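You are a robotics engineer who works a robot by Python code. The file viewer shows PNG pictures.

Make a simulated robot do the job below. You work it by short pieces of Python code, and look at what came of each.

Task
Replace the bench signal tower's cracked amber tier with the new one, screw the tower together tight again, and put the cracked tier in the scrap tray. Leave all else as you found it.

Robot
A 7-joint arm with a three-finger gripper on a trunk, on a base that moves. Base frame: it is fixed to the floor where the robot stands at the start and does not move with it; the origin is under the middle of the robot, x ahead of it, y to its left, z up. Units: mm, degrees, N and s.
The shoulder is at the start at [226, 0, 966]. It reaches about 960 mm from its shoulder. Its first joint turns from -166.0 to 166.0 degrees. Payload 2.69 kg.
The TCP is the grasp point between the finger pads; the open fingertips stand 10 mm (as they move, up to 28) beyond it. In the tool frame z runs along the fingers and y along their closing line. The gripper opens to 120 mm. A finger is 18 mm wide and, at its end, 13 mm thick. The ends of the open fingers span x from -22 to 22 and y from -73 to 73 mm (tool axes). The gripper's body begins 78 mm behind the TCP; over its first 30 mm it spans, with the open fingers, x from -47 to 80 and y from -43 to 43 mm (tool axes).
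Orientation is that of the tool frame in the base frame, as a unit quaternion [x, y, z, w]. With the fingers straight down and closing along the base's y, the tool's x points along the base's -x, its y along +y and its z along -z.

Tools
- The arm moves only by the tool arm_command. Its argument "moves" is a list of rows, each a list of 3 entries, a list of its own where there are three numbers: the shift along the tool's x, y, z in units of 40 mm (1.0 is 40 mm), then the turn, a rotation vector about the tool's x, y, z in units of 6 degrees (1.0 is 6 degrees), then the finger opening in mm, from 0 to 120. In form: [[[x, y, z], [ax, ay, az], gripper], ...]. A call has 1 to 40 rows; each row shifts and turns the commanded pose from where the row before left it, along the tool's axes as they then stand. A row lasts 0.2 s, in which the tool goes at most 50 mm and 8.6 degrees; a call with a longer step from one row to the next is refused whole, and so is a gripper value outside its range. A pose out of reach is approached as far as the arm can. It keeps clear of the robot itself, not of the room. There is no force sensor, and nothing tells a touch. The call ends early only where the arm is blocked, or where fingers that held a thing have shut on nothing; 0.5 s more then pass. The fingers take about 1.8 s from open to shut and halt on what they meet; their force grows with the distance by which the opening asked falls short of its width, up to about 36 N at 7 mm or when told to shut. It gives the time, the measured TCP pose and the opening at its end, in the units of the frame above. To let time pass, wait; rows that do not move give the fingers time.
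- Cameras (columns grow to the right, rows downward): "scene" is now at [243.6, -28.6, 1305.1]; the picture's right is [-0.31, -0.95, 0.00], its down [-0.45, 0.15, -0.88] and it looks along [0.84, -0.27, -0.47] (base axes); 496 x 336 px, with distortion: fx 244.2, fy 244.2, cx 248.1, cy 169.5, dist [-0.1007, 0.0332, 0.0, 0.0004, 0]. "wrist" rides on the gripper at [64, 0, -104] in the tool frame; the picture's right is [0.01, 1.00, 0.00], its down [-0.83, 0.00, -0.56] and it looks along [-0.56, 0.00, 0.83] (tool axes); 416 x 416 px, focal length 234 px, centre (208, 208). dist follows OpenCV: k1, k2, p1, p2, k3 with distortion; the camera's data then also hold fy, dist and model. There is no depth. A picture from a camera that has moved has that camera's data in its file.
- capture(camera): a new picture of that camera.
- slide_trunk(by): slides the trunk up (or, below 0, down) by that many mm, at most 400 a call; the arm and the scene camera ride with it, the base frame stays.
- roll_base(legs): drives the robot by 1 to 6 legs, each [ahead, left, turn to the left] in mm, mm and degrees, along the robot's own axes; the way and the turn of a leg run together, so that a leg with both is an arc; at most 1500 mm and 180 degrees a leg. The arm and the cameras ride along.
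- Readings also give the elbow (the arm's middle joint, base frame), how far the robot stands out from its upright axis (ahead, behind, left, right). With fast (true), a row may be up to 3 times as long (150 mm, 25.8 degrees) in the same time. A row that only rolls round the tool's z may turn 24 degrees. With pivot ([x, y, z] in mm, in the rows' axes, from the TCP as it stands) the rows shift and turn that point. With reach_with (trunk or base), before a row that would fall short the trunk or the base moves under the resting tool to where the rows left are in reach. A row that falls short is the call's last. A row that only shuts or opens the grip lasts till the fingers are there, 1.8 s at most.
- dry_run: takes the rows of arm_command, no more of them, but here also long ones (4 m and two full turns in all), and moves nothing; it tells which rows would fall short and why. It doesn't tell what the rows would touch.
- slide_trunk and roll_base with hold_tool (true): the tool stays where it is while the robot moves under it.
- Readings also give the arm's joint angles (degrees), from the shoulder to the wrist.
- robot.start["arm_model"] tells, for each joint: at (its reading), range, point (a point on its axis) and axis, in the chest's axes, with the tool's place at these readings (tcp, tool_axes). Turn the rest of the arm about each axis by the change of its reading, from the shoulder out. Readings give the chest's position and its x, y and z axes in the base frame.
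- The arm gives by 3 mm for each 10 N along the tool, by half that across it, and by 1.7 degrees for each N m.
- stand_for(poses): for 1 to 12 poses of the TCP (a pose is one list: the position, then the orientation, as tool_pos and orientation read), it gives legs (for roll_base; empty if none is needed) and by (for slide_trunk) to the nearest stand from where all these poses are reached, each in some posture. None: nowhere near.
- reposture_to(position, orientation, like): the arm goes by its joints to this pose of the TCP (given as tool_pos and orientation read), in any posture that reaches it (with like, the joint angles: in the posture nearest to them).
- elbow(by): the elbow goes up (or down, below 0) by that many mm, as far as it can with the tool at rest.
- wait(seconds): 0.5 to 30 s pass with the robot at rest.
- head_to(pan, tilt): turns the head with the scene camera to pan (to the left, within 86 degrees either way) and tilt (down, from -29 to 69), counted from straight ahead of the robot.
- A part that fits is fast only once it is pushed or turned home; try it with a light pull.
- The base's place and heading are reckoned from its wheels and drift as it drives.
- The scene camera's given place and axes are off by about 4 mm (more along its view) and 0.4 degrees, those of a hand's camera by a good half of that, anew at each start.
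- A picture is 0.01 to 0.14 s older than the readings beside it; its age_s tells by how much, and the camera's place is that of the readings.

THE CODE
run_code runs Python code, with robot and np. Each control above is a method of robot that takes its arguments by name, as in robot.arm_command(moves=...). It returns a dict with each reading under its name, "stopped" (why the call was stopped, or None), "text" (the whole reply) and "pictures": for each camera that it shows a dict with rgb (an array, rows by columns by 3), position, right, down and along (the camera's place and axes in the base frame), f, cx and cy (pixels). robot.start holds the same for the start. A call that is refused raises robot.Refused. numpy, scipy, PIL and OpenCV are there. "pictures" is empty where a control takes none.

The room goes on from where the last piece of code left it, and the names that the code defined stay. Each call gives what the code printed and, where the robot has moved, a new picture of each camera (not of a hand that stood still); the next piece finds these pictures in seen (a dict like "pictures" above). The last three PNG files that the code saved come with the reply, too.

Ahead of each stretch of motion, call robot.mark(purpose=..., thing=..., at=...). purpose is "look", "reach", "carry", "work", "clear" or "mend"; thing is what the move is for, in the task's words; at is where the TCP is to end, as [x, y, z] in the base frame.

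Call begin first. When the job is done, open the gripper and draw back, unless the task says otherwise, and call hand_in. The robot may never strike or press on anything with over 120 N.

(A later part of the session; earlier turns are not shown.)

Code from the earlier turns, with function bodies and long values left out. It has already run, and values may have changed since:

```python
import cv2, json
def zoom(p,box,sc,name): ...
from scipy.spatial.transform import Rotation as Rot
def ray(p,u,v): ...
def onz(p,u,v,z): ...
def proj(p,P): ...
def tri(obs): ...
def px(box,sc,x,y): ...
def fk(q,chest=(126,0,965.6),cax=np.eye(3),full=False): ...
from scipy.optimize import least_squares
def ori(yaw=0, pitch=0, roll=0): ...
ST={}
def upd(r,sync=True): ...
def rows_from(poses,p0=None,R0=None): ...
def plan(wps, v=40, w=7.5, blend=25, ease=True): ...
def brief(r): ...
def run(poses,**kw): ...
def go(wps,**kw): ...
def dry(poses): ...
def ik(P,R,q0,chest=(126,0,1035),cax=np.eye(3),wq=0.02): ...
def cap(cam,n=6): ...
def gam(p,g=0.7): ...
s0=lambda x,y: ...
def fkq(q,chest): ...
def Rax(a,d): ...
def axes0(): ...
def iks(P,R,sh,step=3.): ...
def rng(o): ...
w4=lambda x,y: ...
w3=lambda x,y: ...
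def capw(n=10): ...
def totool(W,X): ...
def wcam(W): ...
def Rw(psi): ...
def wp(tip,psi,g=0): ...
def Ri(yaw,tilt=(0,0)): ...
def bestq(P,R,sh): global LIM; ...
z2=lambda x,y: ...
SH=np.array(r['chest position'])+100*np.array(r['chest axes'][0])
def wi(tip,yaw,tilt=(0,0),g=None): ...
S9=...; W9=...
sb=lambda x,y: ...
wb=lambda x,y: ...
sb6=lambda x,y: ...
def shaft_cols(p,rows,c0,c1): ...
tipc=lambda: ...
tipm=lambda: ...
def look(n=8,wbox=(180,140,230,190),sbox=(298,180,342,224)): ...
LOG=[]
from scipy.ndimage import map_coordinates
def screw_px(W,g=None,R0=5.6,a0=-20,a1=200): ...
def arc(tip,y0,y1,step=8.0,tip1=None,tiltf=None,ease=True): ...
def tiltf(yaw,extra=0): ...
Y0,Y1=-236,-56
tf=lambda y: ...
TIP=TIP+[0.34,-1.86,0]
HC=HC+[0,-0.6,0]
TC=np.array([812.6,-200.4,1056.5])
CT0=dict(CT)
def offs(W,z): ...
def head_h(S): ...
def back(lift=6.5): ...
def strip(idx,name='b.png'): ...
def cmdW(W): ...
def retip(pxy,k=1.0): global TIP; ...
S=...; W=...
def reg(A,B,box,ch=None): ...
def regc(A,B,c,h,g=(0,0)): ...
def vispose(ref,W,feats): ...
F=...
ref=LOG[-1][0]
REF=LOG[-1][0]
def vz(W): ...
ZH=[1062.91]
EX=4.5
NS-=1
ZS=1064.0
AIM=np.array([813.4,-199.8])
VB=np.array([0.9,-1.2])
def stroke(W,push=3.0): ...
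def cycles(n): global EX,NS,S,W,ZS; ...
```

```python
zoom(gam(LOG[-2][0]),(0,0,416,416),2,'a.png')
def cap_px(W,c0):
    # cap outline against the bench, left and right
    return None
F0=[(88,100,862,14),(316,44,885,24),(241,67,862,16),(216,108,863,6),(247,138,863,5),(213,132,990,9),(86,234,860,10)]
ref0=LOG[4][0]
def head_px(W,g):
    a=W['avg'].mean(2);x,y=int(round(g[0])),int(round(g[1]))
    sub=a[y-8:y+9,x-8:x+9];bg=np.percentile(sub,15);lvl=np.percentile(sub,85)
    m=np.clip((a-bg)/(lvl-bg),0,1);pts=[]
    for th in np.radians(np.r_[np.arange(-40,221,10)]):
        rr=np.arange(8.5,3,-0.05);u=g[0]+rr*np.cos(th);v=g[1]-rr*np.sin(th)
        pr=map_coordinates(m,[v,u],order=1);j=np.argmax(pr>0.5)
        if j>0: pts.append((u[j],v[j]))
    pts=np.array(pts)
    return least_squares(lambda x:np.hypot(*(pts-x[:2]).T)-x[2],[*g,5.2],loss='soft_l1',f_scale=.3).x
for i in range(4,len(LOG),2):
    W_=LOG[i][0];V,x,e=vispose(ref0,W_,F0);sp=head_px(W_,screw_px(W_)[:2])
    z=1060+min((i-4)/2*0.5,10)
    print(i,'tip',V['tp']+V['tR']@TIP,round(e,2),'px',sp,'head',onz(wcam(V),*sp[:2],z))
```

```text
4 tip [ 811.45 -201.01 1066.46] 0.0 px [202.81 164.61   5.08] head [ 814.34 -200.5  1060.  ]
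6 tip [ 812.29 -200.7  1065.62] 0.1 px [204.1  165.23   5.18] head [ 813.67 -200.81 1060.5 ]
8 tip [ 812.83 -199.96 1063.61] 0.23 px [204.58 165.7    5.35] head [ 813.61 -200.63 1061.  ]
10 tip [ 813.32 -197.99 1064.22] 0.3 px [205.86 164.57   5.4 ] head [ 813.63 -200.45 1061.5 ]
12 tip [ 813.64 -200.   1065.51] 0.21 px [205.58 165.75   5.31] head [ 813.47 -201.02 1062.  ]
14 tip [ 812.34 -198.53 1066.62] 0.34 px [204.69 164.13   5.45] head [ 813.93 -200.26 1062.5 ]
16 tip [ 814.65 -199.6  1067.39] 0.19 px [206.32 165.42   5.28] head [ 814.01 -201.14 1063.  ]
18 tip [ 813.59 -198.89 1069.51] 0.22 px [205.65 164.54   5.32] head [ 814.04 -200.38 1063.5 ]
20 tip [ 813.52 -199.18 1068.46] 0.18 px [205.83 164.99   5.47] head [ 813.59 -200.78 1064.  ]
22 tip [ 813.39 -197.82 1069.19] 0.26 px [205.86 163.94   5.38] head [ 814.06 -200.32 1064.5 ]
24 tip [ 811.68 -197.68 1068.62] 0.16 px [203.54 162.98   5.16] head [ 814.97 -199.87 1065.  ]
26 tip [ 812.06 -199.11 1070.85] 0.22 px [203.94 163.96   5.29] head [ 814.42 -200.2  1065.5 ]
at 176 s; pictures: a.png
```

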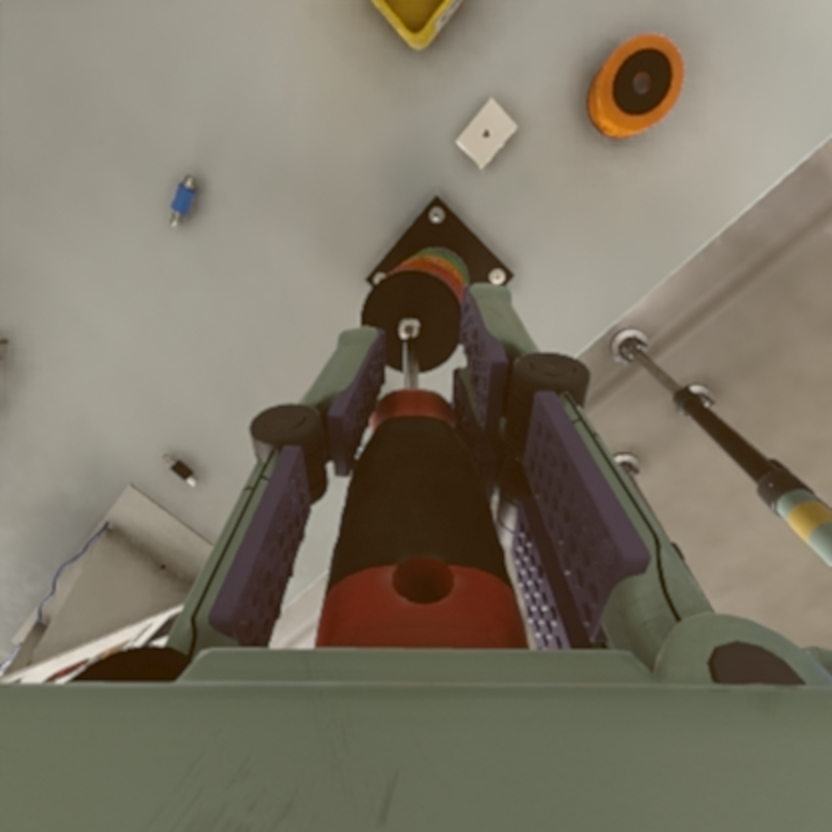

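```python
ZS=1065.6;EX=4.8
r,W,S=back()
def aimfrom(W):
    sp=head_px(W,screw_px(W)[:2]);X=onz(wcam(W),*sp[:2],ZS)
    c=(X-tipm())[:2];print('vis corr',c)
    return 0.5*(tipc()[:2]+c)+0.5*np.array([814.0,-200.6])
A_=aimfrom(W);print(A_)
a=np.r_[A_,ZS+3.5];b=np.r_[A_,ZS-3.5];m=np.r_[813.2,-200.5,ZS-3.5]
r=run([wi(a,Y0,tf(Y0)),wi((a+b)/2,Y0,tf(Y0)),wi(b,Y0,tf(Y0))]+arc(b,Y0,-150,step=8.3,tiltf=tf,tip1=m))
W,S=look();print(screw_px(W))
F2=[(133,104,862,17),(201,107,863,6),(175,143,863,6),(234,136,863,6),(268,155,862,11),(353,118,870,52),(205,133,990,9)]
V,x,e=vispose(LOG[2][0],W,F2);print('rise',(V['tp']+V['tR']@TIP)-(LOG[2][0]['tp']+LOG[2][0]['tR']@TIP),e)
```

```text
t 181.5 pos [800.5, -223.2, 1202.9] q [0.875, -0.472, 0.11, -0.012] grip 28.9 J [73.5, 117.9, -51.9, 92.0, -67.1, 115.1, 89.7] elbow [505.8, -366.3, 1224.8] trunk [-613.0, 0.0] stopped None
  err [-4.1 -0.2  0.4] [-0.35 -0.3  -0.04]
tip meas [ 810.44 -200.63 1072.36] cmd [ 813.8 -199.6 1072.1]
px [203.02 162.75   5.01] head (np.float64(13.18), np.float64(219.4))
vis corr [ 4.16 -1.11]
[ 815.98 -200.66]
t 184.9 pos [825.2, -192.5, 1195.8] q [0.962, 0.258, 0.084, -0.006] grip 28.9 J [66.6, 115.4, -53.2, 86.4, -64.7, 115.3, 6.2] elbow [543.4, -358.5, 1208.4] trunk [-613.0, 0.0] stopped None
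  err [-2.9  1.5  1.9] [-0.44 -0.6  -0.03]
tip meas [ 811.64 -200.04 1063.86] cmd [ 813.2 -200.5 1062.1]
[204.33 168.25   5.52]
rise [-0.17  0.5   4.13] 0.2436025299349467
at 185 s; pictures: scene, wrist, a.png
```

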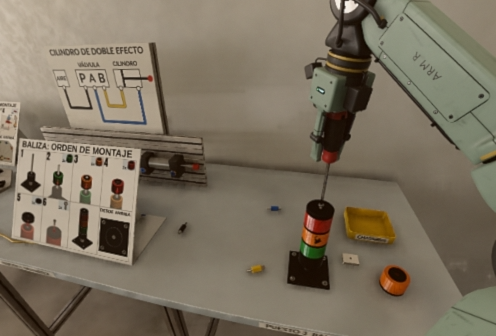

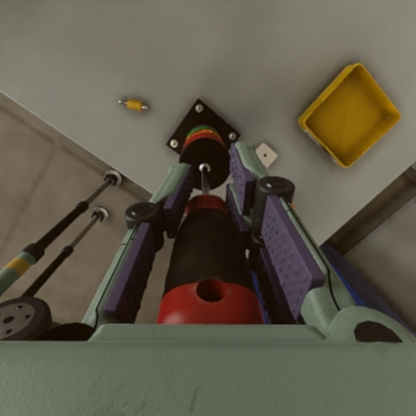

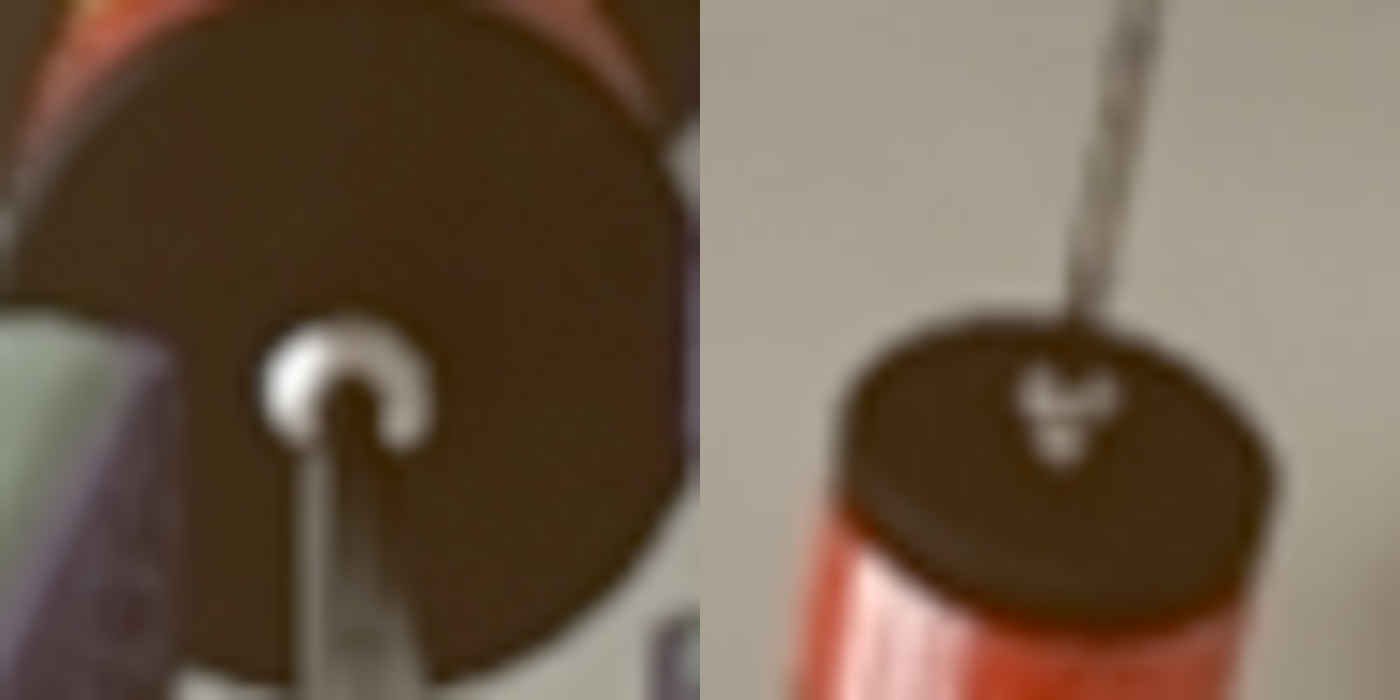

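```python
e_=np.r_[813.6,-200.8,ZS-4.2]
r=run(arc(m,-150,Y1,step=8.3,tiltf=tf,tip1=e_))
W,S=look();print(screw_px(W));vz(W)
for i in list(range(3,28,2))+[len(LOG)-1]:
    W_=LOG[i][0];V,x,e=vispose(REF,W_,F);sp=head_px(W_,screw_px(W_)[:2]);t=V['tp']+V['tR']@TIP
    hh=regc(REF,W_,(211,289),20)
    print(i,'tip',t,'px',sp,'head@1063',onz(wcam(V),*sp[:2],1063),'handle shift',hh)
strip([3,13,21,25,len(LOG)-1])
```

```text
t 187.7 pos [788.7, -193.9, 1194.5] q [0.467, 0.879, 0.097, -0.027] grip 28.9 J [71.6, 115.9, -54.4, 86.3, -52.0, 115.1, -87.3] elbow [519.9, -369.9, 1213.1] trunk [-613.0, 0.0] stopped None
  err [-3.3 -0.1  2.2] [-0.19 -0.54 -0.58]
tip meas [ 811.4  -201.57 1063.83] cmd [ 813.6 -200.8 1061.4]
[204.5  167.76   5.42]
VIS [ 811.68 -200.21 1063.58] [ 0.69 -0.35 -0.48] 0.34
3 tip [ 812.27 -201.47 1058.35] px [204.97 166.     5.47] head@1063 [ 810.9  -199.36 1063.  ] handle shift [-0.42 -1.12]
5 tip [ 811.87 -201.57 1059.18] px [204.99 166.27   5.53] head@1063 [ 810.81 -199.83 1063.  ] handle shift [-0.38 -0.97]
7 tip [ 811.63 -201.51 1059.62] px [205.25 166.38   5.43] head@1063 [ 810.98 -199.81 1063.  ] handle shift [-0.3  -0.87]
9 tip [ 811.79 -201.44 1059.97] px [205.13 166.72   5.49] head@1063 [ 811.33 -200.14 1063.  ] handle shift [-0.25 -0.69]
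11 tip [ 811.69 -201.32 1060.57] px [205.06 166.53   5.41] head@1063 [ 811.19 -199.99 1063.  ] handle shift [-0.21 -0.46]
13 tip [ 811.69 -201.4  1061.05] px [204.98 166.52   5.33] head@1063 [ 811.22 -200.2  1063.  ] handle shift [-0.2  -0.34]
15 tip [ 811.93 -200.9  1061.46] px [204.46 166.99   5.6 ] head@1063 [ 811.39 -200.5  1063.  ] handle shift [-0.13 -0.28]
17 tip [ 811.78 -201.16 1061.95] px [204.51 167.09   5.71] head@1063 [ 811.46 -200.91 1063.  ] handle shift [-0.06 -0.19]
19 tip [ 811.69 -200.9  1062.67] px [204.55 167.05   5.7 ] head@1063 [ 811.55 -200.7  1063.  ] handle shift [-0.04 -0.12]
21 tip [ 811.54 -200.89 1062.91] px [204.51 167.24   5.65] head@1063 [ 811.54 -200.93 1063.  ] handle shift [ 0. -0.]
23 tip [ 812.83 -202.81 1066.26] px [204.61 163.93   5.57] head@1063 [ 811.8  -200.35 1063.  ] handle shift [0.04 0.08]
25 tip [ 811.29 -200.31 1064.18] px [204.23 167.24   5.66] head@1063 [ 811.36 -200.72 1063.  ] handle shift [0.12 0.03]
27 tip [ 811.38 -202.3  1066.17] px [205.38 165.06   5.69] head@1063 [ 811.7  -200.43 1063.  ] handle shift [0.1 0.2]
30 tip [ 811.68 -200.21 1063.58] px [204.51 167.39   5.66] head@1063 [ 811.94 -200.5  1063.  ] handle shift [0.15 0.3 ]
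at 188 s; pictures: scene, wrist, a.png, b.png
```

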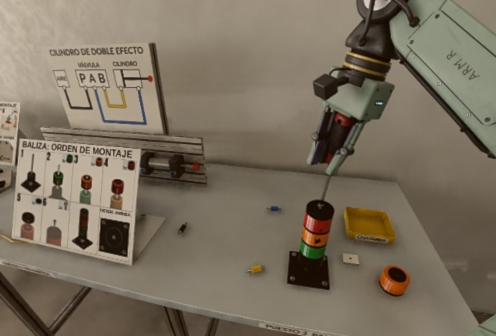

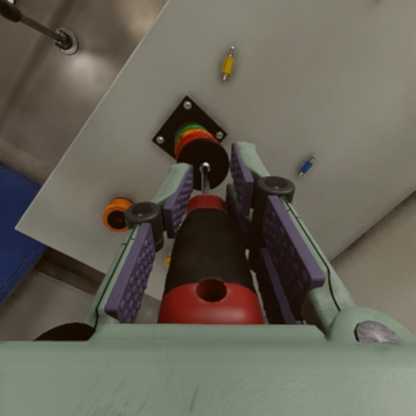

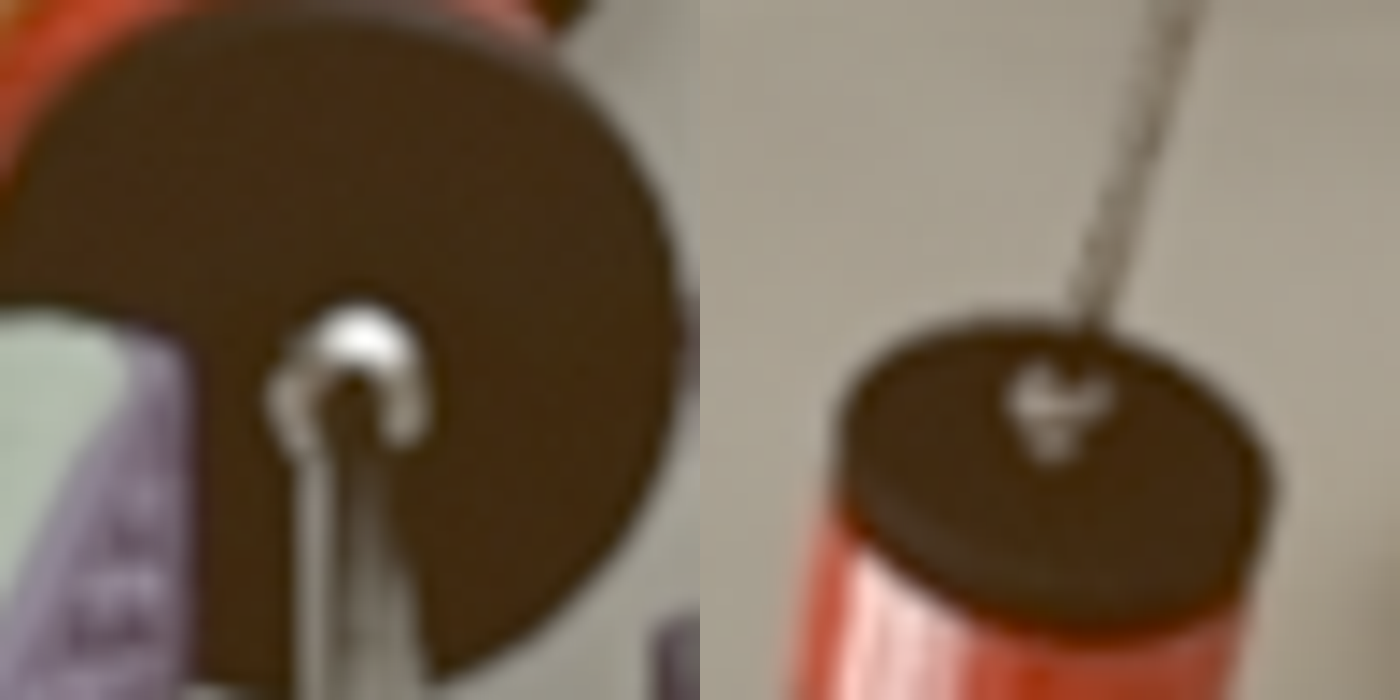

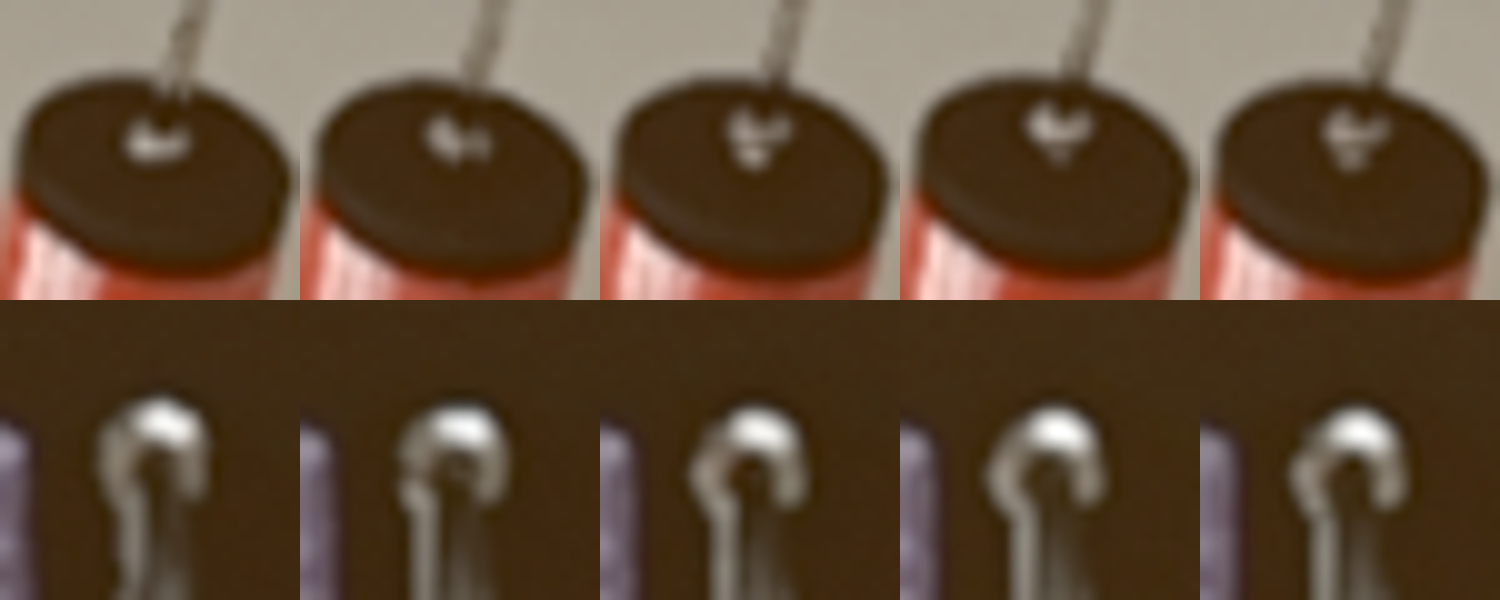

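```python
def vispose2(ref,W,feats):
    V,x0,_=vispose(ref,W,feats)
    a=cv2.GaussianBlur(ref['avg'],(0,0),1.0);b=cv2.GaussianBlur(W['avg'],(0,0),1.0)
    C=wcam(ref);PP=[];TT=[]
    Mx=np.c_[C['right'],C['down'],C['along']]
    for u0,v0,z,h in feats:
        v,u=np.mgrid[v0-h:v0+h+1,u0-h:u0+h+1];u=u.ravel();v=v.ravel()
        d=(Mx@np.array([(u-208)/234.2,(v-208)/234.2,np.ones(len(u))])).T
        PP.append(C['position']+d*((z-C['position'][2])/d[:,2])[:,None]);TT.append(a[v,u])
    def mk(x): return dict(tp=ref['tp']+x[:3],tR=Rot.from_rotvec(np.radians(x[3:])).as_matrix()@ref['tR'])
    from scipy.ndimage import spline_filter
    bs=[spline_filter(b[...,k]) for k in range(3)]
    def f(x):
        C2=wcam(mk(x));M2=np.c_[C2['right'],C2['down'],C2['along']];out=[]
        for P,T in zip(PP,TT):
            c=(P-C2['position'])@M2;u=c[:,0]/c[:,2]*234.2+208;v=c[:,1]/c[:,2]*234.2+208
            I=np.stack([map_coordinates(bs[k],[v,u],order=3,prefilter=False) for k in range(3)],1)
            I=I-I.mean(0);T0=T-T.mean(0);out.append((I*(T0.std()/I.std())-T0).ravel())
        return np.concatenate(out)
    o=least_squares(f,x0+1e-3,x_scale=[1,1,1,.2,.2,.2],loss='soft_l1',f_scale=3)
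    return mk(o.x),o.x,o.fun.std()
Fb=[(230,62,862,19),(307,166,862,12),(110,212,885,8),(190,101,860,9),(160,137,860,9),(222,131,860,6),(192,128,990,9),(19,223,855,9),(80,132,855,9),(150,28,855,9),(392,193,855,9),(205,186,1055,1)][:-1]
for i in list(range(3,28,2))+[len(LOG)-1]:
    W_=LOG[i][0];_v=vispose;
    import functools
    vispose=lambda r_,w_,f_:_v(r_,w_,F)
    V,x,e=vispose2(REF,W_,Fb);vispose=_v
    print(i,V['tp']+V['tR']@TIP,round(e,2),'meas',round((W_['tp']+W_['tR']@TIP)[2],2))
```

```text
3 [ 811.93 -201.64 1058.43] 2.94 meas 1059.98
5 [ 811.79 -201.59 1059.29] 2.82 meas 1059.76
7 [ 811.68 -201.54 1059.54] 2.56 meas 1061.11
9 [ 811.61 -201.56 1060.02] 2.66 meas 1060.69
11 [ 811.6  -201.43 1060.6 ] 2.69 meas 1061.74
13 [ 811.63 -201.39 1061.06] 2.55 meas 1062.65
15 [ 811.77 -201.09 1061.57] 2.58 meas 1063.57
17 [ 811.74 -201.2  1062.08] 2.84 meas 1063.62
19 [ 811.68 -200.96 1062.52] 2.98 meas 1063.8
21 [ 811.54 -200.89 1062.91] 0.0 meas 1062.91
23 [ 812.57 -202.92 1066.11] 2.98 meas 1066.33
25 [ 811.21 -200.4  1064.1 ] 2.59 meas 1064.23
27 [ 811.34 -202.37 1066.19] 2.9 meas 1066.95
30 [ 811.66 -200.22 1063.36] 2.61 meas 1063.83
at 188 s; pictures: none, as the robot has not moved
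```

```python
def vz2(W_):
    global vispose
    _v=vispose;vispose=lambda r_,w_,f_:_v(r_,w_,F)
    try: V,x,e=vispose2(REF,W_,Fb)
    finally: vispose=_v
    t=V['tp']+V['tR']@TIP;print('VIS2',t,x[3:]);return t[2]
ZS=1065.0;TC=np.array([814.2,-200.9,0])
r,W,S=back()
sp=head_px(W,screw_px(W)[:2]);X=onz(wcam(W),*sp[:2],ZS);c=(X-tipm())[:2];print(c)
A_=0.5*(tipc()[:2]+c)+0.5*np.array([815.7,-200.7]);print(A_)
a=np.r_[A_,ZS+3.5];b=np.r_[A_,ZS-3.8];e_=np.r_[813.8,-200.6,ZS-3.8]
r=run([wi(a,Y0,tf(Y0)),wi((a+b)/2,Y0,tf(Y0)),wi(b,Y0,tf(Y0))]+arc(b,Y0,Y1,step=8.3,tiltf=tf,tip1=e_))
W,S=look();print(screw_px(W));vz2(W)
strip([3,21,25,30,len(LOG)-1])
```

```text
t 193.1 pos [805.7, -221.5, 1200.4] q [0.874, -0.474, 0.106, -0.012] grip 28.9 J [72.8, 118.0, -52.5, 91.3, -67.3, 115.1, 89.8] elbow [509.0, -367.4, 1221.5] trunk [-613.0, 0.0] stopped None
  err [-0.5  2.  -1.5] [-0.11  0.09 -0.29]
tip meas [ 814.85 -198.42 1069.89] cmd [ 815.4 -200.1 1071.5]
px [205.78 164.61   4.88] head (np.float64(13.05), np.float64(218.93))
[ 0.18 -1.65]
[ 815.64 -201.22]
t 198.5 pos [789.5, -191.6, 1194.6] q [0.467, 0.879, 0.094, -0.027] grip 28.9 J [71.3, 116.0, -54.3, 86.2, -52.3, 115.3, -87.2] elbow [517.6, -365.4, 1214.1] trunk [-613.0, 0.0] stopped None
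  err [-2.7  2.   2.5] [-0.49 -0.38 -0.57]
tip meas [ 811.84 -199.95 1063.91] cmd [ 813.8 -200.6 1061.2]
[204.5  167.84   5.41]
VIS2 [ 811.72 -200.34 1063.44] [ 0.41 -0.43 -0.46]
at 199 s; pictures: scene, wrist, a.png, b.png
```

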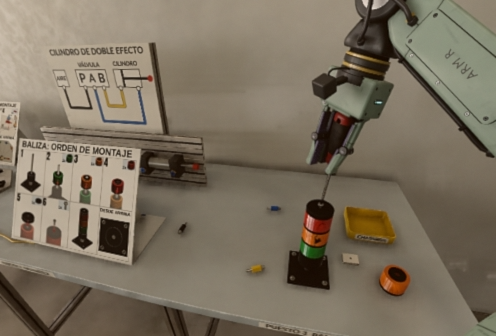

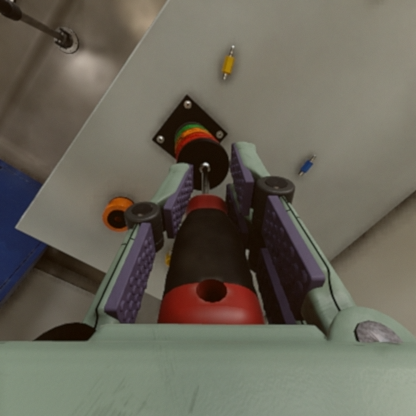

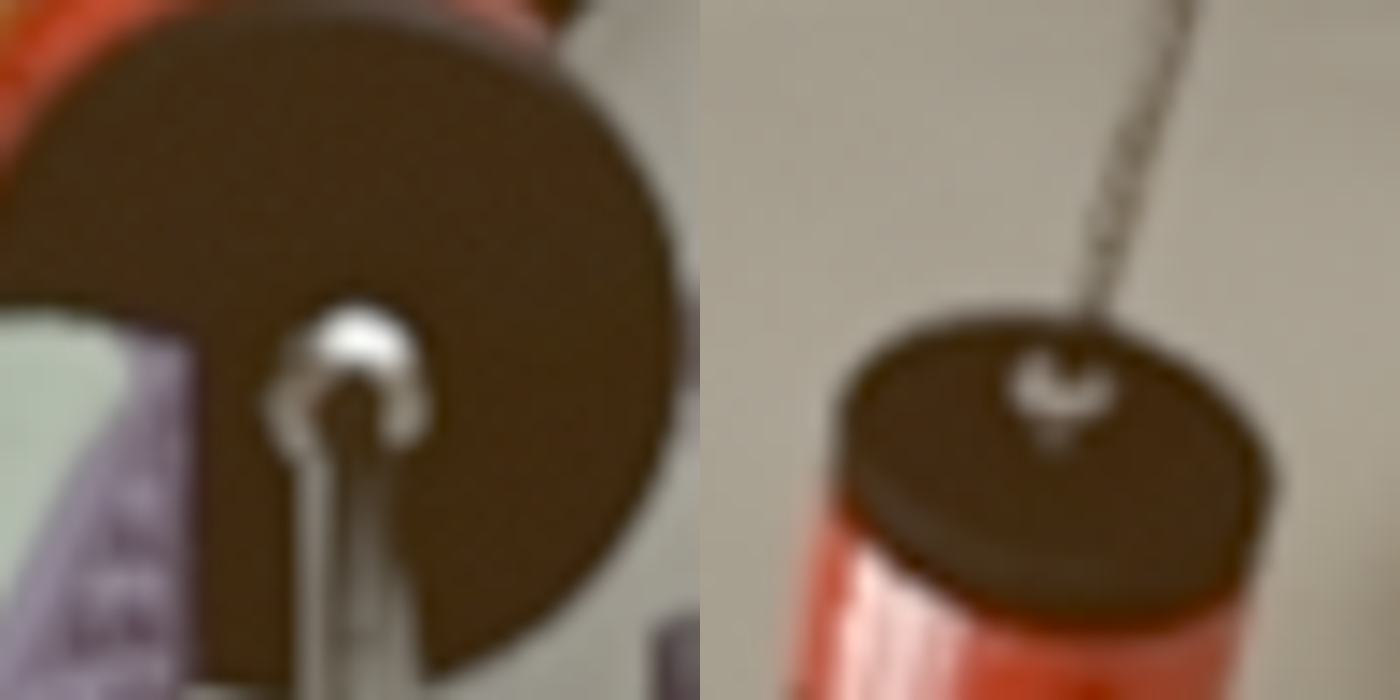

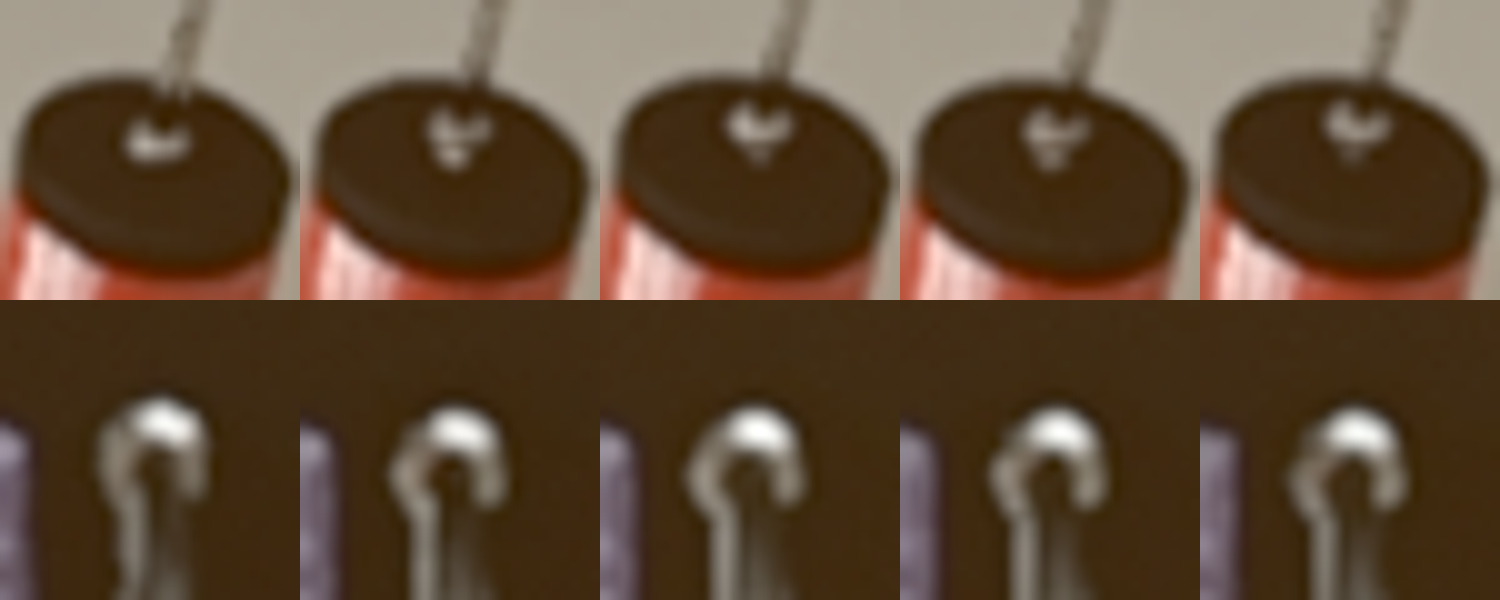

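```python
def flood(W,pt):
    return None
Wa=wcam(LOG[2][0]);Wb=wcam(REF);Wc=wcam(LOG[4][0]);Wd=wcam(W9)
print('yellow',tri([(Wa,133,104),(Wb,230.5,62.5),(Wd,131,157)]))
print('blue',tri([(Wc,88,100),(Wb,307.5,166.5)]))
print('rest',tri([(Wa,267.3,155.3),(Wc,241,67),(Wd,256,98)]))
print('corner',tri([(Wb,18,223.5),(Wd,377,189)]))
for z in (855,):
    print('edge',[onz(Wb,u,v,z) for u,v in[(18,223.5),(80,132),(168,0)]],[onz(Wd,u,v,z) for u,v in[(377,189),(0,227),(408,0)]])
print('new amber',tri([(Wc,320.5,40.5),(Wd,313.5,131),(Wb,116,217)]))
zoom(gam(W9),(0,0,416,416),3,'a.png')
zoom(gam(REF),(0,0,416,416),3,'b.png')
```

```text
yellow (array([803.74, -60.76, 843.35]), [array([ 0.9, -0.5]), array([ 0.6, -0.6]), array([0.4, 0.9])])
blue (array([1057.62, -118.16,  844.16]), [array([1.4, 0.1]), array([1.2, 0.2])])
rest (array([ 848.45, -318.93,  856.73]), [array([ 0.6, -0.4]), array([0.3, 0.6]), array([-0. ,  0.1])])
corner (array([ 605.3 , -545.97,  837.37]), [array([-1.2,  0.7]), array([-1.2, -0.5])])
edge [array([ 612.18, -528.63,  855.  ]), array([ 644.53, -300.09,  855.  ]), array([677.72, -54.87, 855.  ])] [array([ 613.06, -536.72,  855.  ]), array([736.72, 270.93, 855.  ]), array([ 925.43, -572.75,  855.  ])]
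new amber (array([ 768.13, -411.29,  869.35]), [array([1.3, 0.8]), array([ 1.1, -0.2]), array([ 1.6, -0.4])])
at 199 s; pictures: a.png, b.png
```

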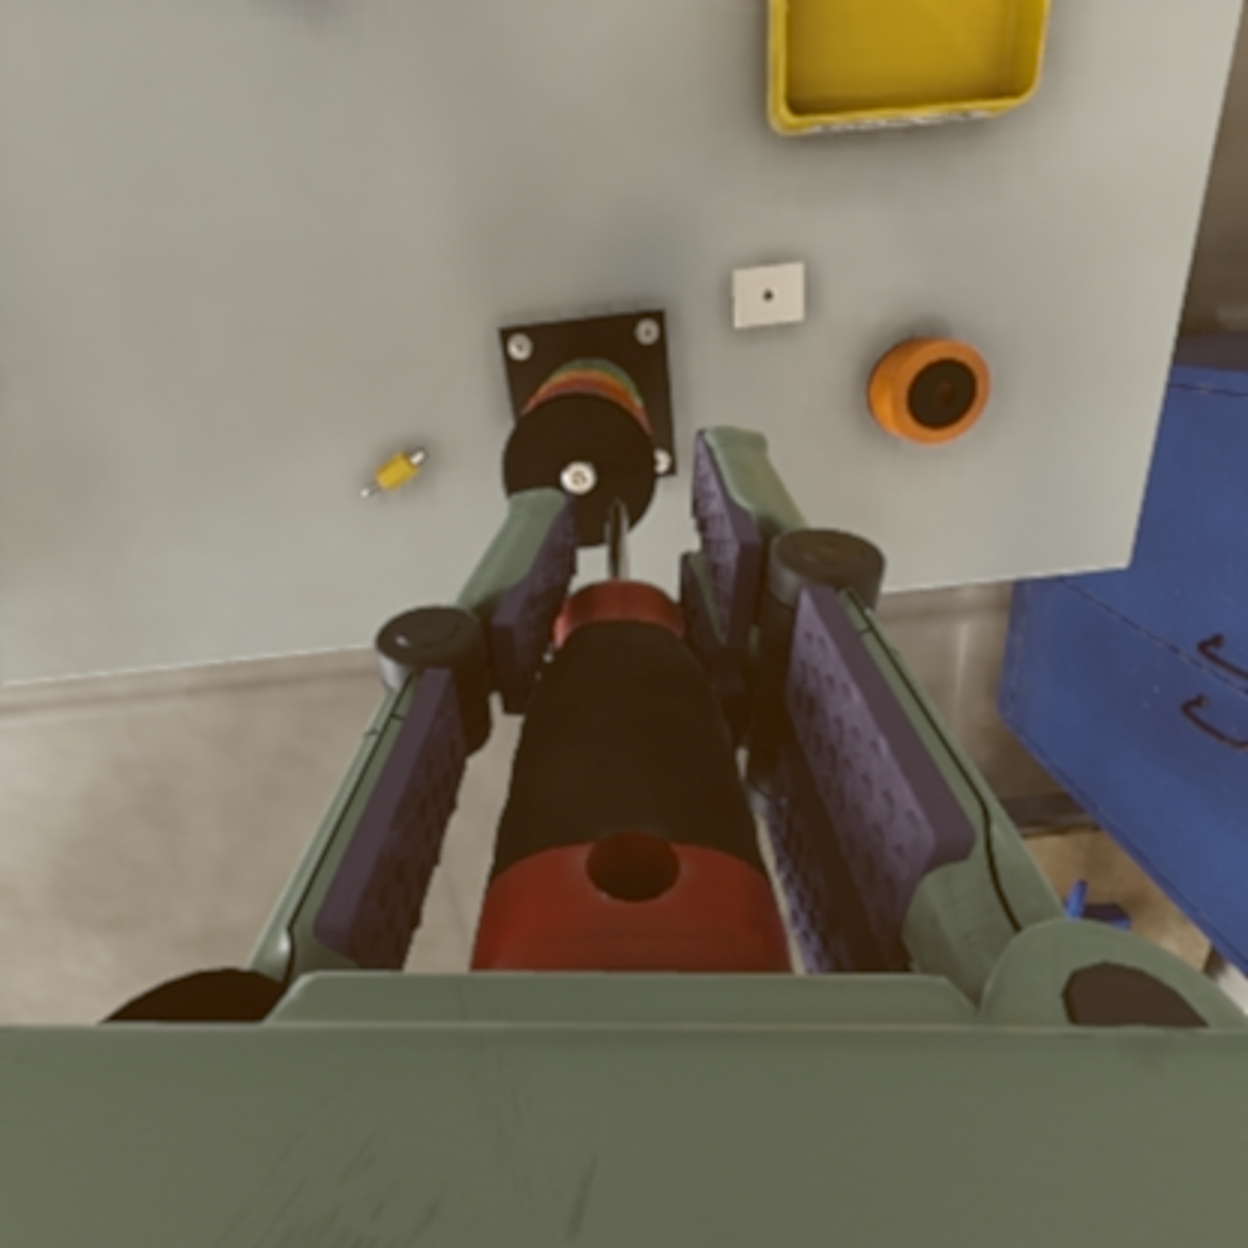

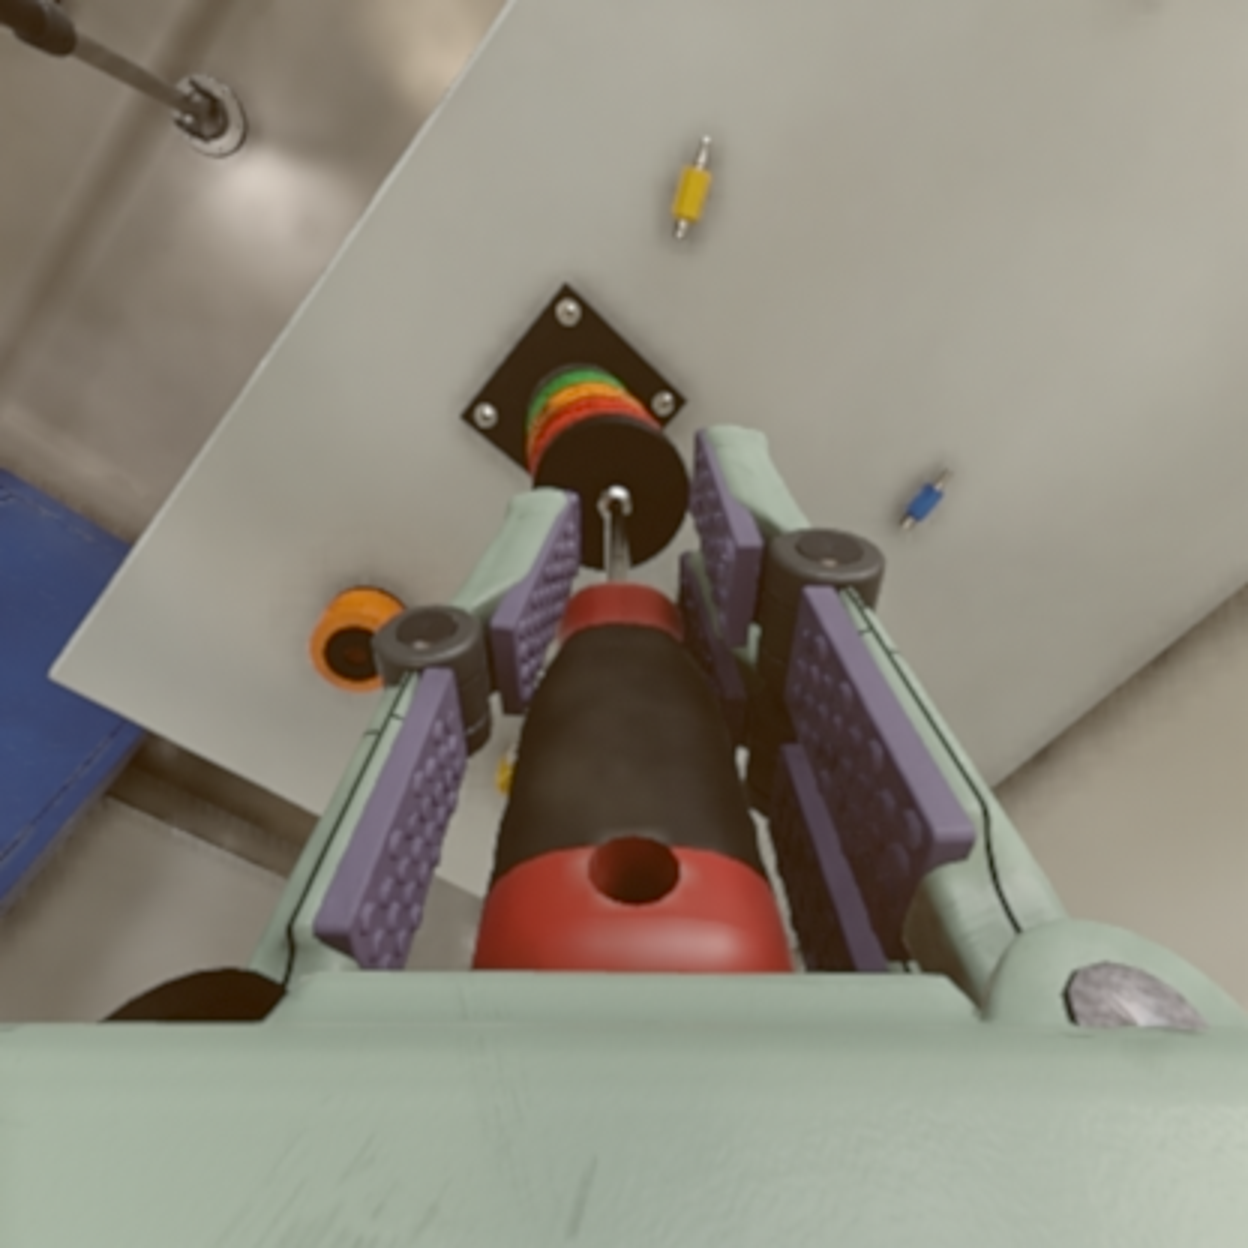

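```python
PTS=dict(yel=(804.5,-69.8,862),blu=(1050,-120,862),rest=(846.5,-318.5,862),bFL=(780,-156,862),bBL=(856,-168,862),bBR=(845,-244,862),bFR=(768,-233,862),new=(773,-398,897))
def blob(Pic,g,kind,rad):
    a=Pic['avg'];c=np.array(g,float)
    if not(6<c[0]<a.shape[1]-6 and 6<c[1]<a.shape[0]-6): return None
    R_,G_,B_=a[...,0],a[...,1],a[...,2];L=a.mean(2)
    sc={'yel':(R_+G_)/2-B_*1.3,'blu':B_-R_,'bolt':L,'dark':-L,'darkr':-R_}[kind]
    v,u=np.mgrid[:a.shape[0],:a.shape[1]]
    for it in range(8):
        m=np.hypot(u-c[0],v-c[1])<rad*(1.3 if it<3 and kind not in('darkr',) else 1)
        lo,hi=np.percentile(sc[m],20),np.percentile(sc[m],97)
        if hi-lo<15: return None
        w=np.clip((sc[m]-lo)/(hi-lo)-0.25,0,0.25);c=np.array([(u[m]*w).sum(),(v[m]*w).sum()])/w.sum()
    return c if np.linalg.norm(c-g)<5 else None
KIND=dict(yel=('yel',30),blu=('blu',30),rest=('dark',9),bFL=('bolt',9),bBL=('bolt',9),bBR=('bolt',9),bFR=('bolt',9),new=('darkr',24))
frames=[('w',W9,'yel rest bBL bBR new'),('w',LOG[0][0],'yel rest bBL bBR new'),('w',LOG[1][0],'yel rest bBL bBR new'),('w',LOG[2][0],'yel rest bFL bBL bBR'),('w',LOG[29][0],'yel rest bFL bBL bBR')]
frames+=[('w',LOG[i][0],'yel blu bFL bFR bBL') for i in list(range(3,28,2))+[30,32]]+[('w',LOG[i][0],'blu rest bBR bFR new') for i in list(range(4,29,2))+[31]]
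frames+=[('s',LOG[i][1],'yel blu rest bFL bFR new') for i in range(0,33,3)]
OBS=[]
for t,Pic,names in frames:
    C=wcam(Pic) if t=='w' else Pic
    for n in names.split():
        g=proj(C,PTS[n])[0];dep=(np.array(PTS[n])-C['position'])@C['along']
        c=blob(Pic,g,KIND[n][0],KIND[n][1]*C['f']/dep*(0.8 if t=='s' and n in('new','rest') else 1))
        if c is not None: OBS.append((t,Pic,n,c))
print(len(OBS))
names=list(PTS)
def adj(C,x):
    Mx=np.c_[C['right'],C['down'],C['along']];M2=Mx@Rot.from_rotvec(np.radians(x[3:6])).as_matrix()
    D={k:C[k] for k in ('f','cx','cy','fy','dist') if k in C};D['position']=C['position']+Mx@x[:3];D['right'],D['down'],D['along']=M2.T;return D
def wcamx(W,Ct): return dict(position=W['tp']+W['tR']@Ct['position'],right=W['tR']@Ct['right'],down=W['tR']@Ct['down'],along=W['tR']@Ct['along'],f=234.2,cx=208,cy=208)
def res(x):
    Ct=adj(CT0,x[:6]);P=x[12:].reshape(-1,3);out=[]
    for t,Pic,n,c in OBS:
        C=wcamx(Pic,Ct) if t=='w' else adj(Pic,x[6:12]);out.append((proj(C,P[names.index(n)])[0]-c)/0.6)
    return np.r_[np.ravel(out),x[:3]/2.5,x[3:6]/.3,x[6:9]/4,x[9:12]/.4]
o=least_squares(res,np.r_[np.zeros(12),np.ravel([PTS[n] for n in names])],loss='soft_l1')
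sd=np.sqrt(np.diag(np.linalg.inv(o.jac.T@o.jac)))
print(o.x[:12],sd[:12],np.median(np.abs(o.fun))*.6)
for n,P,s_ in zip(names,o.x[12:].reshape(-1,3),sd[12:].reshape(-1,3)): print(n,P,s_,sum(1 for ob in OBS if ob[2]==n and ob[0]=='s'))
BA=o.x
```

```text
231
[-0.71 -0.04  0.08 -0.08  0.04 -0.13 -0.91 -4.73 -3.14  0.15  0.05 -0.17] [1.06 1.66 1.94 0.21 0.15 0.23 2.99 3.36 4.12 0.27 0.23 0.29] 0.20556012454716213
yel [804.39 -72.28 870.22] [0.6  1.38 4.1 ] 11
blu [1042.85 -123.78  872.52] [2.89 1.3  4.78] 11
rest [ 845.85 -315.66  872.11] [0.78 1.12 4.18] 11
bFL [ 780.08 -158.21  872.1 ] [0.43 0.62 4.1 ] 6
bBL [ 854.67 -169.2   872.33] [0.7  0.51 4.33] 0
bBR [ 844.32 -243.81  872.19] [0.62 0.49 4.43] 0
bFR [ 769.21 -232.68  872.54] [0.43 0.43 4.15] 11
new [ 772.72 -396.46  904.42] [0.95 1.92 3.91] 11
at 199 s; pictures: none, as the robot has not moved
```

```python
CTB=adj(CT0,BA[:6]);wc=lambda W:wcamx(W,CTB);sc_=lambda S:adj(S,BA[6:12])
ZT=862.
for W_,pp in((REF,[(18,223.5),(80,132),(168,0)]),(W9,[(377,189),(0,227),(408,0)])): print([onz(wc(W_),u,v,ZT) for u,v in pp])
X,e=tri([(sc_(S9),*px((305,175),20,457,612)),(wc(W9),205.2,165.8)]);print('tip',totool(W9,X),e)
X,e=tri([(sc_(S9),*px((305,175),20,315,622)),(wc(W9),*px((175,140),16,286,311))]);print('screw',X,e)
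X,e=tri([(sc_(S9),*px((260,20),6,466,820)),(wc(W9),*px((128,110),5,390,505))]);print('collar',totool(W9,X),e)
def Rl(yaw,down=0):
    # screwdriver axis along heading yaw, 'down' degrees below level, camera on top
    d=(TIP-HC)/np.linalg.norm(TIP-HC);u=np.array([1.,0,0]);u=u-d*(u@d);u/=np.linalg.norm(u)
    return Rax([0,0,1],yaw)@Rax([0,1,0],down)@np.array([d,np.cross(u,d),u])
def wl(hole,yaw,down=0,g=None):
    R=Rl(yaw,down);return (np.array(hole,float)-R@HC,R,ST['g'] if g is None else g)
for y in (-462,):
    P,R,_=wl((618,y,ZT+17),-3,2)
    print(P,P-235*R[:,2])
    for q,m_,e in iks(P,R,SH,step=15):
        if q[1]>0: print(np.round(q),np.round(e))
```

```text
[array([ 618.6 , -525.01,  862.  ]), array([ 649.85, -299.84,  862.  ]), array([681.81, -58.78, 862.  ])]
[array([ 612.98, -535.72,  862.  ]), array([733.55, 261.33, 862.  ]), array([ 922.39, -568.47,  862.  ])]
tip [-35.43  -3.85 123.29] [array([0.5, 0.1]), array([-1. , -0.1])]
screw [ 812.76 -200.88 1066.36] [array([0.4, 0.1]), array([-0.8, -0. ])]
collar [-17.52  -2.43  14.8 ] [array([0.5, 0.1]), array([-1.4, -0.1])]
[ 677.8  -466.97  893.12] [ 445.26 -450.04  863.71]
[ 113.  118. -147.  122.  -92.  -68.    2.] [ 277. -392. 1179.]
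[ 127.  107. -132.  122. -103.  -52.    5.] [ 199. -375. 1118.]
[ 140.   87. -117.  122. -129.  -30.   20.] [ 133. -332. 1004.]
[ 140.   87. -117.  122.   51.   30. -160.] [ 133. -332. 1004.]
[ 152.   57. -102.  122.  146.  -24.   94.] [ 144. -251.  834.]
[ 152.   57. -102.  122.  -34.   24.  -86.] [ 144. -251.  834.]
[155.  26. -87. 122. 104. -51. 123.] [ 260. -178.  713.]
[155.  26. -87. 122. -76.  51. -57.] [ 260. -178.  713.]
[148.  12. -72. 122.  95. -64. 125.] [ 333. -155.  687.]
[148.  12. -72. 122. -85.  64. -55.] [ 333. -155.  687.]
[135.   8. -57. 122.  92. -69. 126.] [ 362. -148.  682.]
[135.   8. -57. 122. -88.  69. -54.] [ 362. -148.  682.]
[122.   6. -42. 122.  91. -72. 126.] [ 377. -146.  681.]
[122.   6. -42. 122. -89.  72. -54.] [ 377. -146.  681.]
[107.   5. -27. 122.  90. -73. 126.] [ 386. -144.  680.]
[107.   5. -27. 122. -90.  73. -54.] [ 386. -144.  680.]
[ 93.   5. -12. 122.  89. -75. 126.] [ 394. -143.  680.]
[ 93.   5. -12. 122. -91.  75. -54.] [ 394. -143.  680.]
[ 79.   4.   3. 122.  88. -76. 126.] [ 400. -142.  680.]
[ 79.   4.   3. 122. -92.  76. -54.] [ 400. -142.  680.]
[ 64.   5.  18. 122.  88. -77. 126.] [ 407. -141.  680.]
[ 64.   5.  18. 122. -92.  77. -54.] [ 407. -141.  680.]
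[ 50.   5.  33. 122.  87. -78. 126.] [ 415. -140.  680.]
[ 50.   5.  33. 122. -93.  78. -54.] [ 415. -140.  680.]
[ 36.   7.  48. 122.  86. -80. 125.] [ 426. -138.  681.]
[ 36.   7.  48. 122. -94.  80. -55.] [ 426. -138.  681.]
[ 23.   9.  63. 122.  84. -83. 125.] [ 445. -137.  683.]
[ 23.   9.  63. 122. -96.  83. -55.] [ 445. -137.  683.]
[ 11.  16.  78. 122.  80. -91. 124.] [ 488. -134.  692.]
[  11.   16.   78.  122. -100.   91.  -56.] [ 488. -134.  692.]
[   8.   37.   93.  122.   67. -111.  118.] [ 597. -143.  746.]
[   8.   37.   93.  122. -113.  111.  -62.] [ 597. -143.  746.]
at 199 s; pictures: none, as the robot has not moved
```

```python
TIP_old=TIP.copy()
TIP=np.array([-36.3,-4.3,123.0]);HC=np.array([-4.9,0,-62.3])
pA=ST['p']+[0,0,14];RA=Rot.from_rotvec(np.radians(2.0)*np.array([np.sin(np.radians(28)),-np.cos(np.radians(28)),0])).as_matrix()@ST['R']
tA=tipc()+[0,0,16];pA=tA-RA@TIP
sv=(ST['p'],ST['R'])
p1=plan([(pA,RA,0)],v=7,ease=False)
ST['p'],ST['R']=pA,RA
p2=plan([((735,-340,1170),Rl(0,62),0),wl((618,-462,ZT+75),-3,6)],v=40,w=7.5,blend=60)
ST['p'],ST['R']=sv
pl=p1+p2;print(len(pl));dry(pl)
q=ST['r']['joint angles']
for P,Q,g in pl[1::2]:
    q,e=ik(P,Q,q,chest=ST['r']['chest position']);print(np.round(P),np.round(P+Q@TIP),np.round(q),round(e,1),np.round(fkq(q,ST['r']['chest position'])[2][3]))
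```

```text
29
would fall short: row 23 (row 23: the arm would meet the robot's body; short by 32.0 mm and 7.0 degrees; another posture of the arm reaches the last pose; with reach_with the robot looks for a place from which the rows are in reach)
[ 790. -195. 1202.] [ 813. -201. 1076.] [ 71. 117. -54.  85. -51. 115. -89.] 0.0 [ 515. -368. 1215.]
[ 787. -200. 1206.] [ 812. -204. 1081.] [ 73. 116. -53.  85. -51. 114. -86.] 0.0 [ 506. -372. 1215.]
[ 781. -217. 1202.] [ 807. -218. 1076.] [ 79. 115. -52.  89. -50. 109. -75.] 0.0 [ 475. -386. 1208.]
[ 774. -233. 1198.] [ 803. -232. 1073.] [ 85. 114. -52.  92. -49. 103. -64.] 0.0 [ 442. -397. 1202.]
[ 768. -250. 1193.] [ 799. -247. 1069.] [ 91. 113. -51.  96. -49.  98. -54.] 0.0 [ 409. -404. 1197.]
[ 762. -267. 1189.] [ 796. -262. 1065.] [ 97. 112. -51. 100. -50.  92. -43.] 0.0 [ 376. -406. 1194.]
[ 756. -284. 1185.] [ 793. -278. 1062.] [103. 112. -51. 103. -51.  87. -31.] 0.0 [ 343. -403. 1193.]
[ 750. -300. 1180.] [ 790. -295. 1058.] [108. 113. -51. 107. -52.  82. -20.] 0.0 [ 313. -396. 1196.]
[ 743. -317. 1176.] [ 786. -313. 1055.] [114. 114. -52. 110. -53.  77.  -7.] 0.0 [ 286. -384. 1204.]
[ 737. -335. 1168.] [ 782. -333. 1048.] [119. 116. -53. 113. -55.  73.   5.] 0.0 [ 263. -369. 1213.]
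[ 726. -361. 1133.] [ 791. -360. 1022.] [126. 108. -55. 122. -63.  61.  10.] 0.0 [ 216. -370. 1166.]
[ 712. -393. 1076.] [ 802. -395.  984.] [133.  93. -63. 132. -76.  47.   6.] 0.0 [ 165. -363. 1068.]
[ 697. -426. 1018.] [ 808. -429.  952.] [140.  75. -76. 134. -84.  35.  -8.] 0.0 [ 141. -329.  949.]
[ 683. -459.  960.] [ 806. -463.  924.] [147.  51. -84. 129. -76.  35. -38.] 0.0 [ 172. -262.  811.]
at 199 s; pictures: scene, wrist
```

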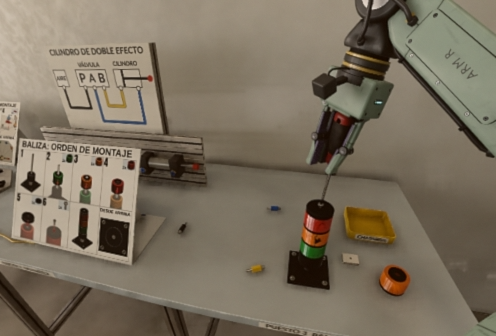

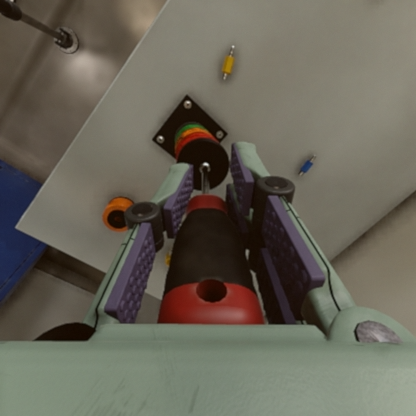

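```python
for sh in ((270,-80,1036),(290,0,1036),(320,60,1036)):
    print(sh,np.hypot(812-sh[0],-201-sh[1]))
    for yaw in (0,):
        P,R,_=wl((618,-465,ZT+17),yaw,2)
        for q,m_,e in iks(P,R,sh,step=15):
            if q[1]>0 and q[5]>0 and q[2]<0: print('  ',np.round(q),np.round(e))
    for yaw in (-232,-142,-52):
        R=Ri(yaw);P=np.array([812,-201,1075])-R@TIP;b_=bestq(P,R,sh);print('   screw',yaw,None if b_ is None else np.round(b_[0]))
for yaw in (-232,-142,-52):
    R=Ri(yaw);P=np.array([812,-201,1075])-R@TIP;b_=bestq(P,R,SH);print('now   screw',yaw,np.round(b_[0]))
```

```text
(270, -80, 1036) 555.3422368233844
   [ 128.   66. -102.  113.   12.   13. -129.] [  99. -359.  881.]
   [130.  41. -87. 113. -68.  27. -62.] [ 144. -285.  766.]
   [125.  25. -72. 113. -84.  42. -55.] [ 204. -235.  716.]
   [115.  18. -57. 113. -90.  51. -54.] [ 244. -209.  699.]
   [103.  14. -42. 113. -94.  56. -55.] [ 269. -194.  693.]
   [ 89.  12. -27. 113. -96.  59. -55.] [ 287. -185.  690.]
   [ 76.  11. -12. 113. -97.  62. -55.] [ 302. -177.  689.]
   screw -232 [ 44. 123. -74.  55. -79. 118.  68.]
   screw -142 [ 48. 124. -74.  56. -66. 110. -19.]
   screw -52 [  40.  123.  -79.   42.  -62.  124. -112.]
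(290, 0, 1036) 559.3612428475896
   [  98.  113. -147.  100.   91.   66. -166.] [ 264. -342. 1150.]
   [ 109.  104. -132.  100.   79.   53. -164.] [ 202. -345. 1102.]
   [ 118.   91. -117.  100.   60.   38. -156.] [ 150. -333. 1025.]
   [ 124.   73. -102.  100.   20.   25. -129.] [ 127. -303.  925.]
   [126.  55. -87. 100. -34.  28. -87.] [ 147. -260.  830.]
   [122.  40. -72. 100. -62.  39. -69.] [ 191. -222.  768.]
   [114.  31. -57. 100. -74.  48. -63.] [ 234. -195.  737.]
   [104.  25. -42. 100. -82.  55. -61.] [ 269. -178.  722.]
   [ 93.  22. -27. 100. -87.  61. -60.] [ 297. -165.  714.]
   [ 81.  21. -12. 100. -91.  65. -60.] [ 322. -156.  711.]
   screw -232 [ 53. 123. -74.  55. -79. 117.  60.]
   screw -142 [ 56. 124. -75.  54. -65. 111. -28.]
   screw -52 [  46.  124.  -81.   39.  -63.  125. -122.]
(320, 60, 1036) 556.9425464085142
   [ 100.  110. -147.   89.   83.   67. -155.] [ 278. -287. 1130.]
   [ 110.  102. -132.   89.   70.   56. -152.] [ 225. -285. 1087.]
   [ 117.   91. -117.   89.   49.   44. -143.] [ 182. -274. 1024.]
   [ 122.   76. -102.   89.   19.   35. -123.] [ 162. -252.  944.]
   [124.  61. -87.  89. -18.  35. -97.] [ 173. -223.  865.]
   [121.  49. -72.  89. -46.  42. -79.] [ 207. -195.  806.]
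   [115.  39. -57.  89. -62.  50. -71.] [ 246. -174.  770.]
   [106.  33. -42.  89. -72.  58. -67.] [ 282. -158.  750.]
   [ 96.  30. -27.  89. -79.  64. -66.] [ 315. -147.  739.]
   [ 85.  28. -12.  89. -85.  69. -65.] [ 344. -138.  734.]
   screw -232 [ 61. 124. -74.  56. -77. 116.  54.]
   screw -142 [ 63. 124. -75.  54. -63. 111. -35.]
   screw -52 [  53.  123.  -80.   39.  -64.  127. -129.]
now   screw -232 [ 67. 123. -60.  84. -66. 119.  82.]
now   screw -142 [ 72. 123. -60.  84. -55. 108.  -7.]
now   screw -52 [ 66. 123. -64.  77. -48. 119. -96.]
at 199 s; pictures: none, as the robot has not moved
```

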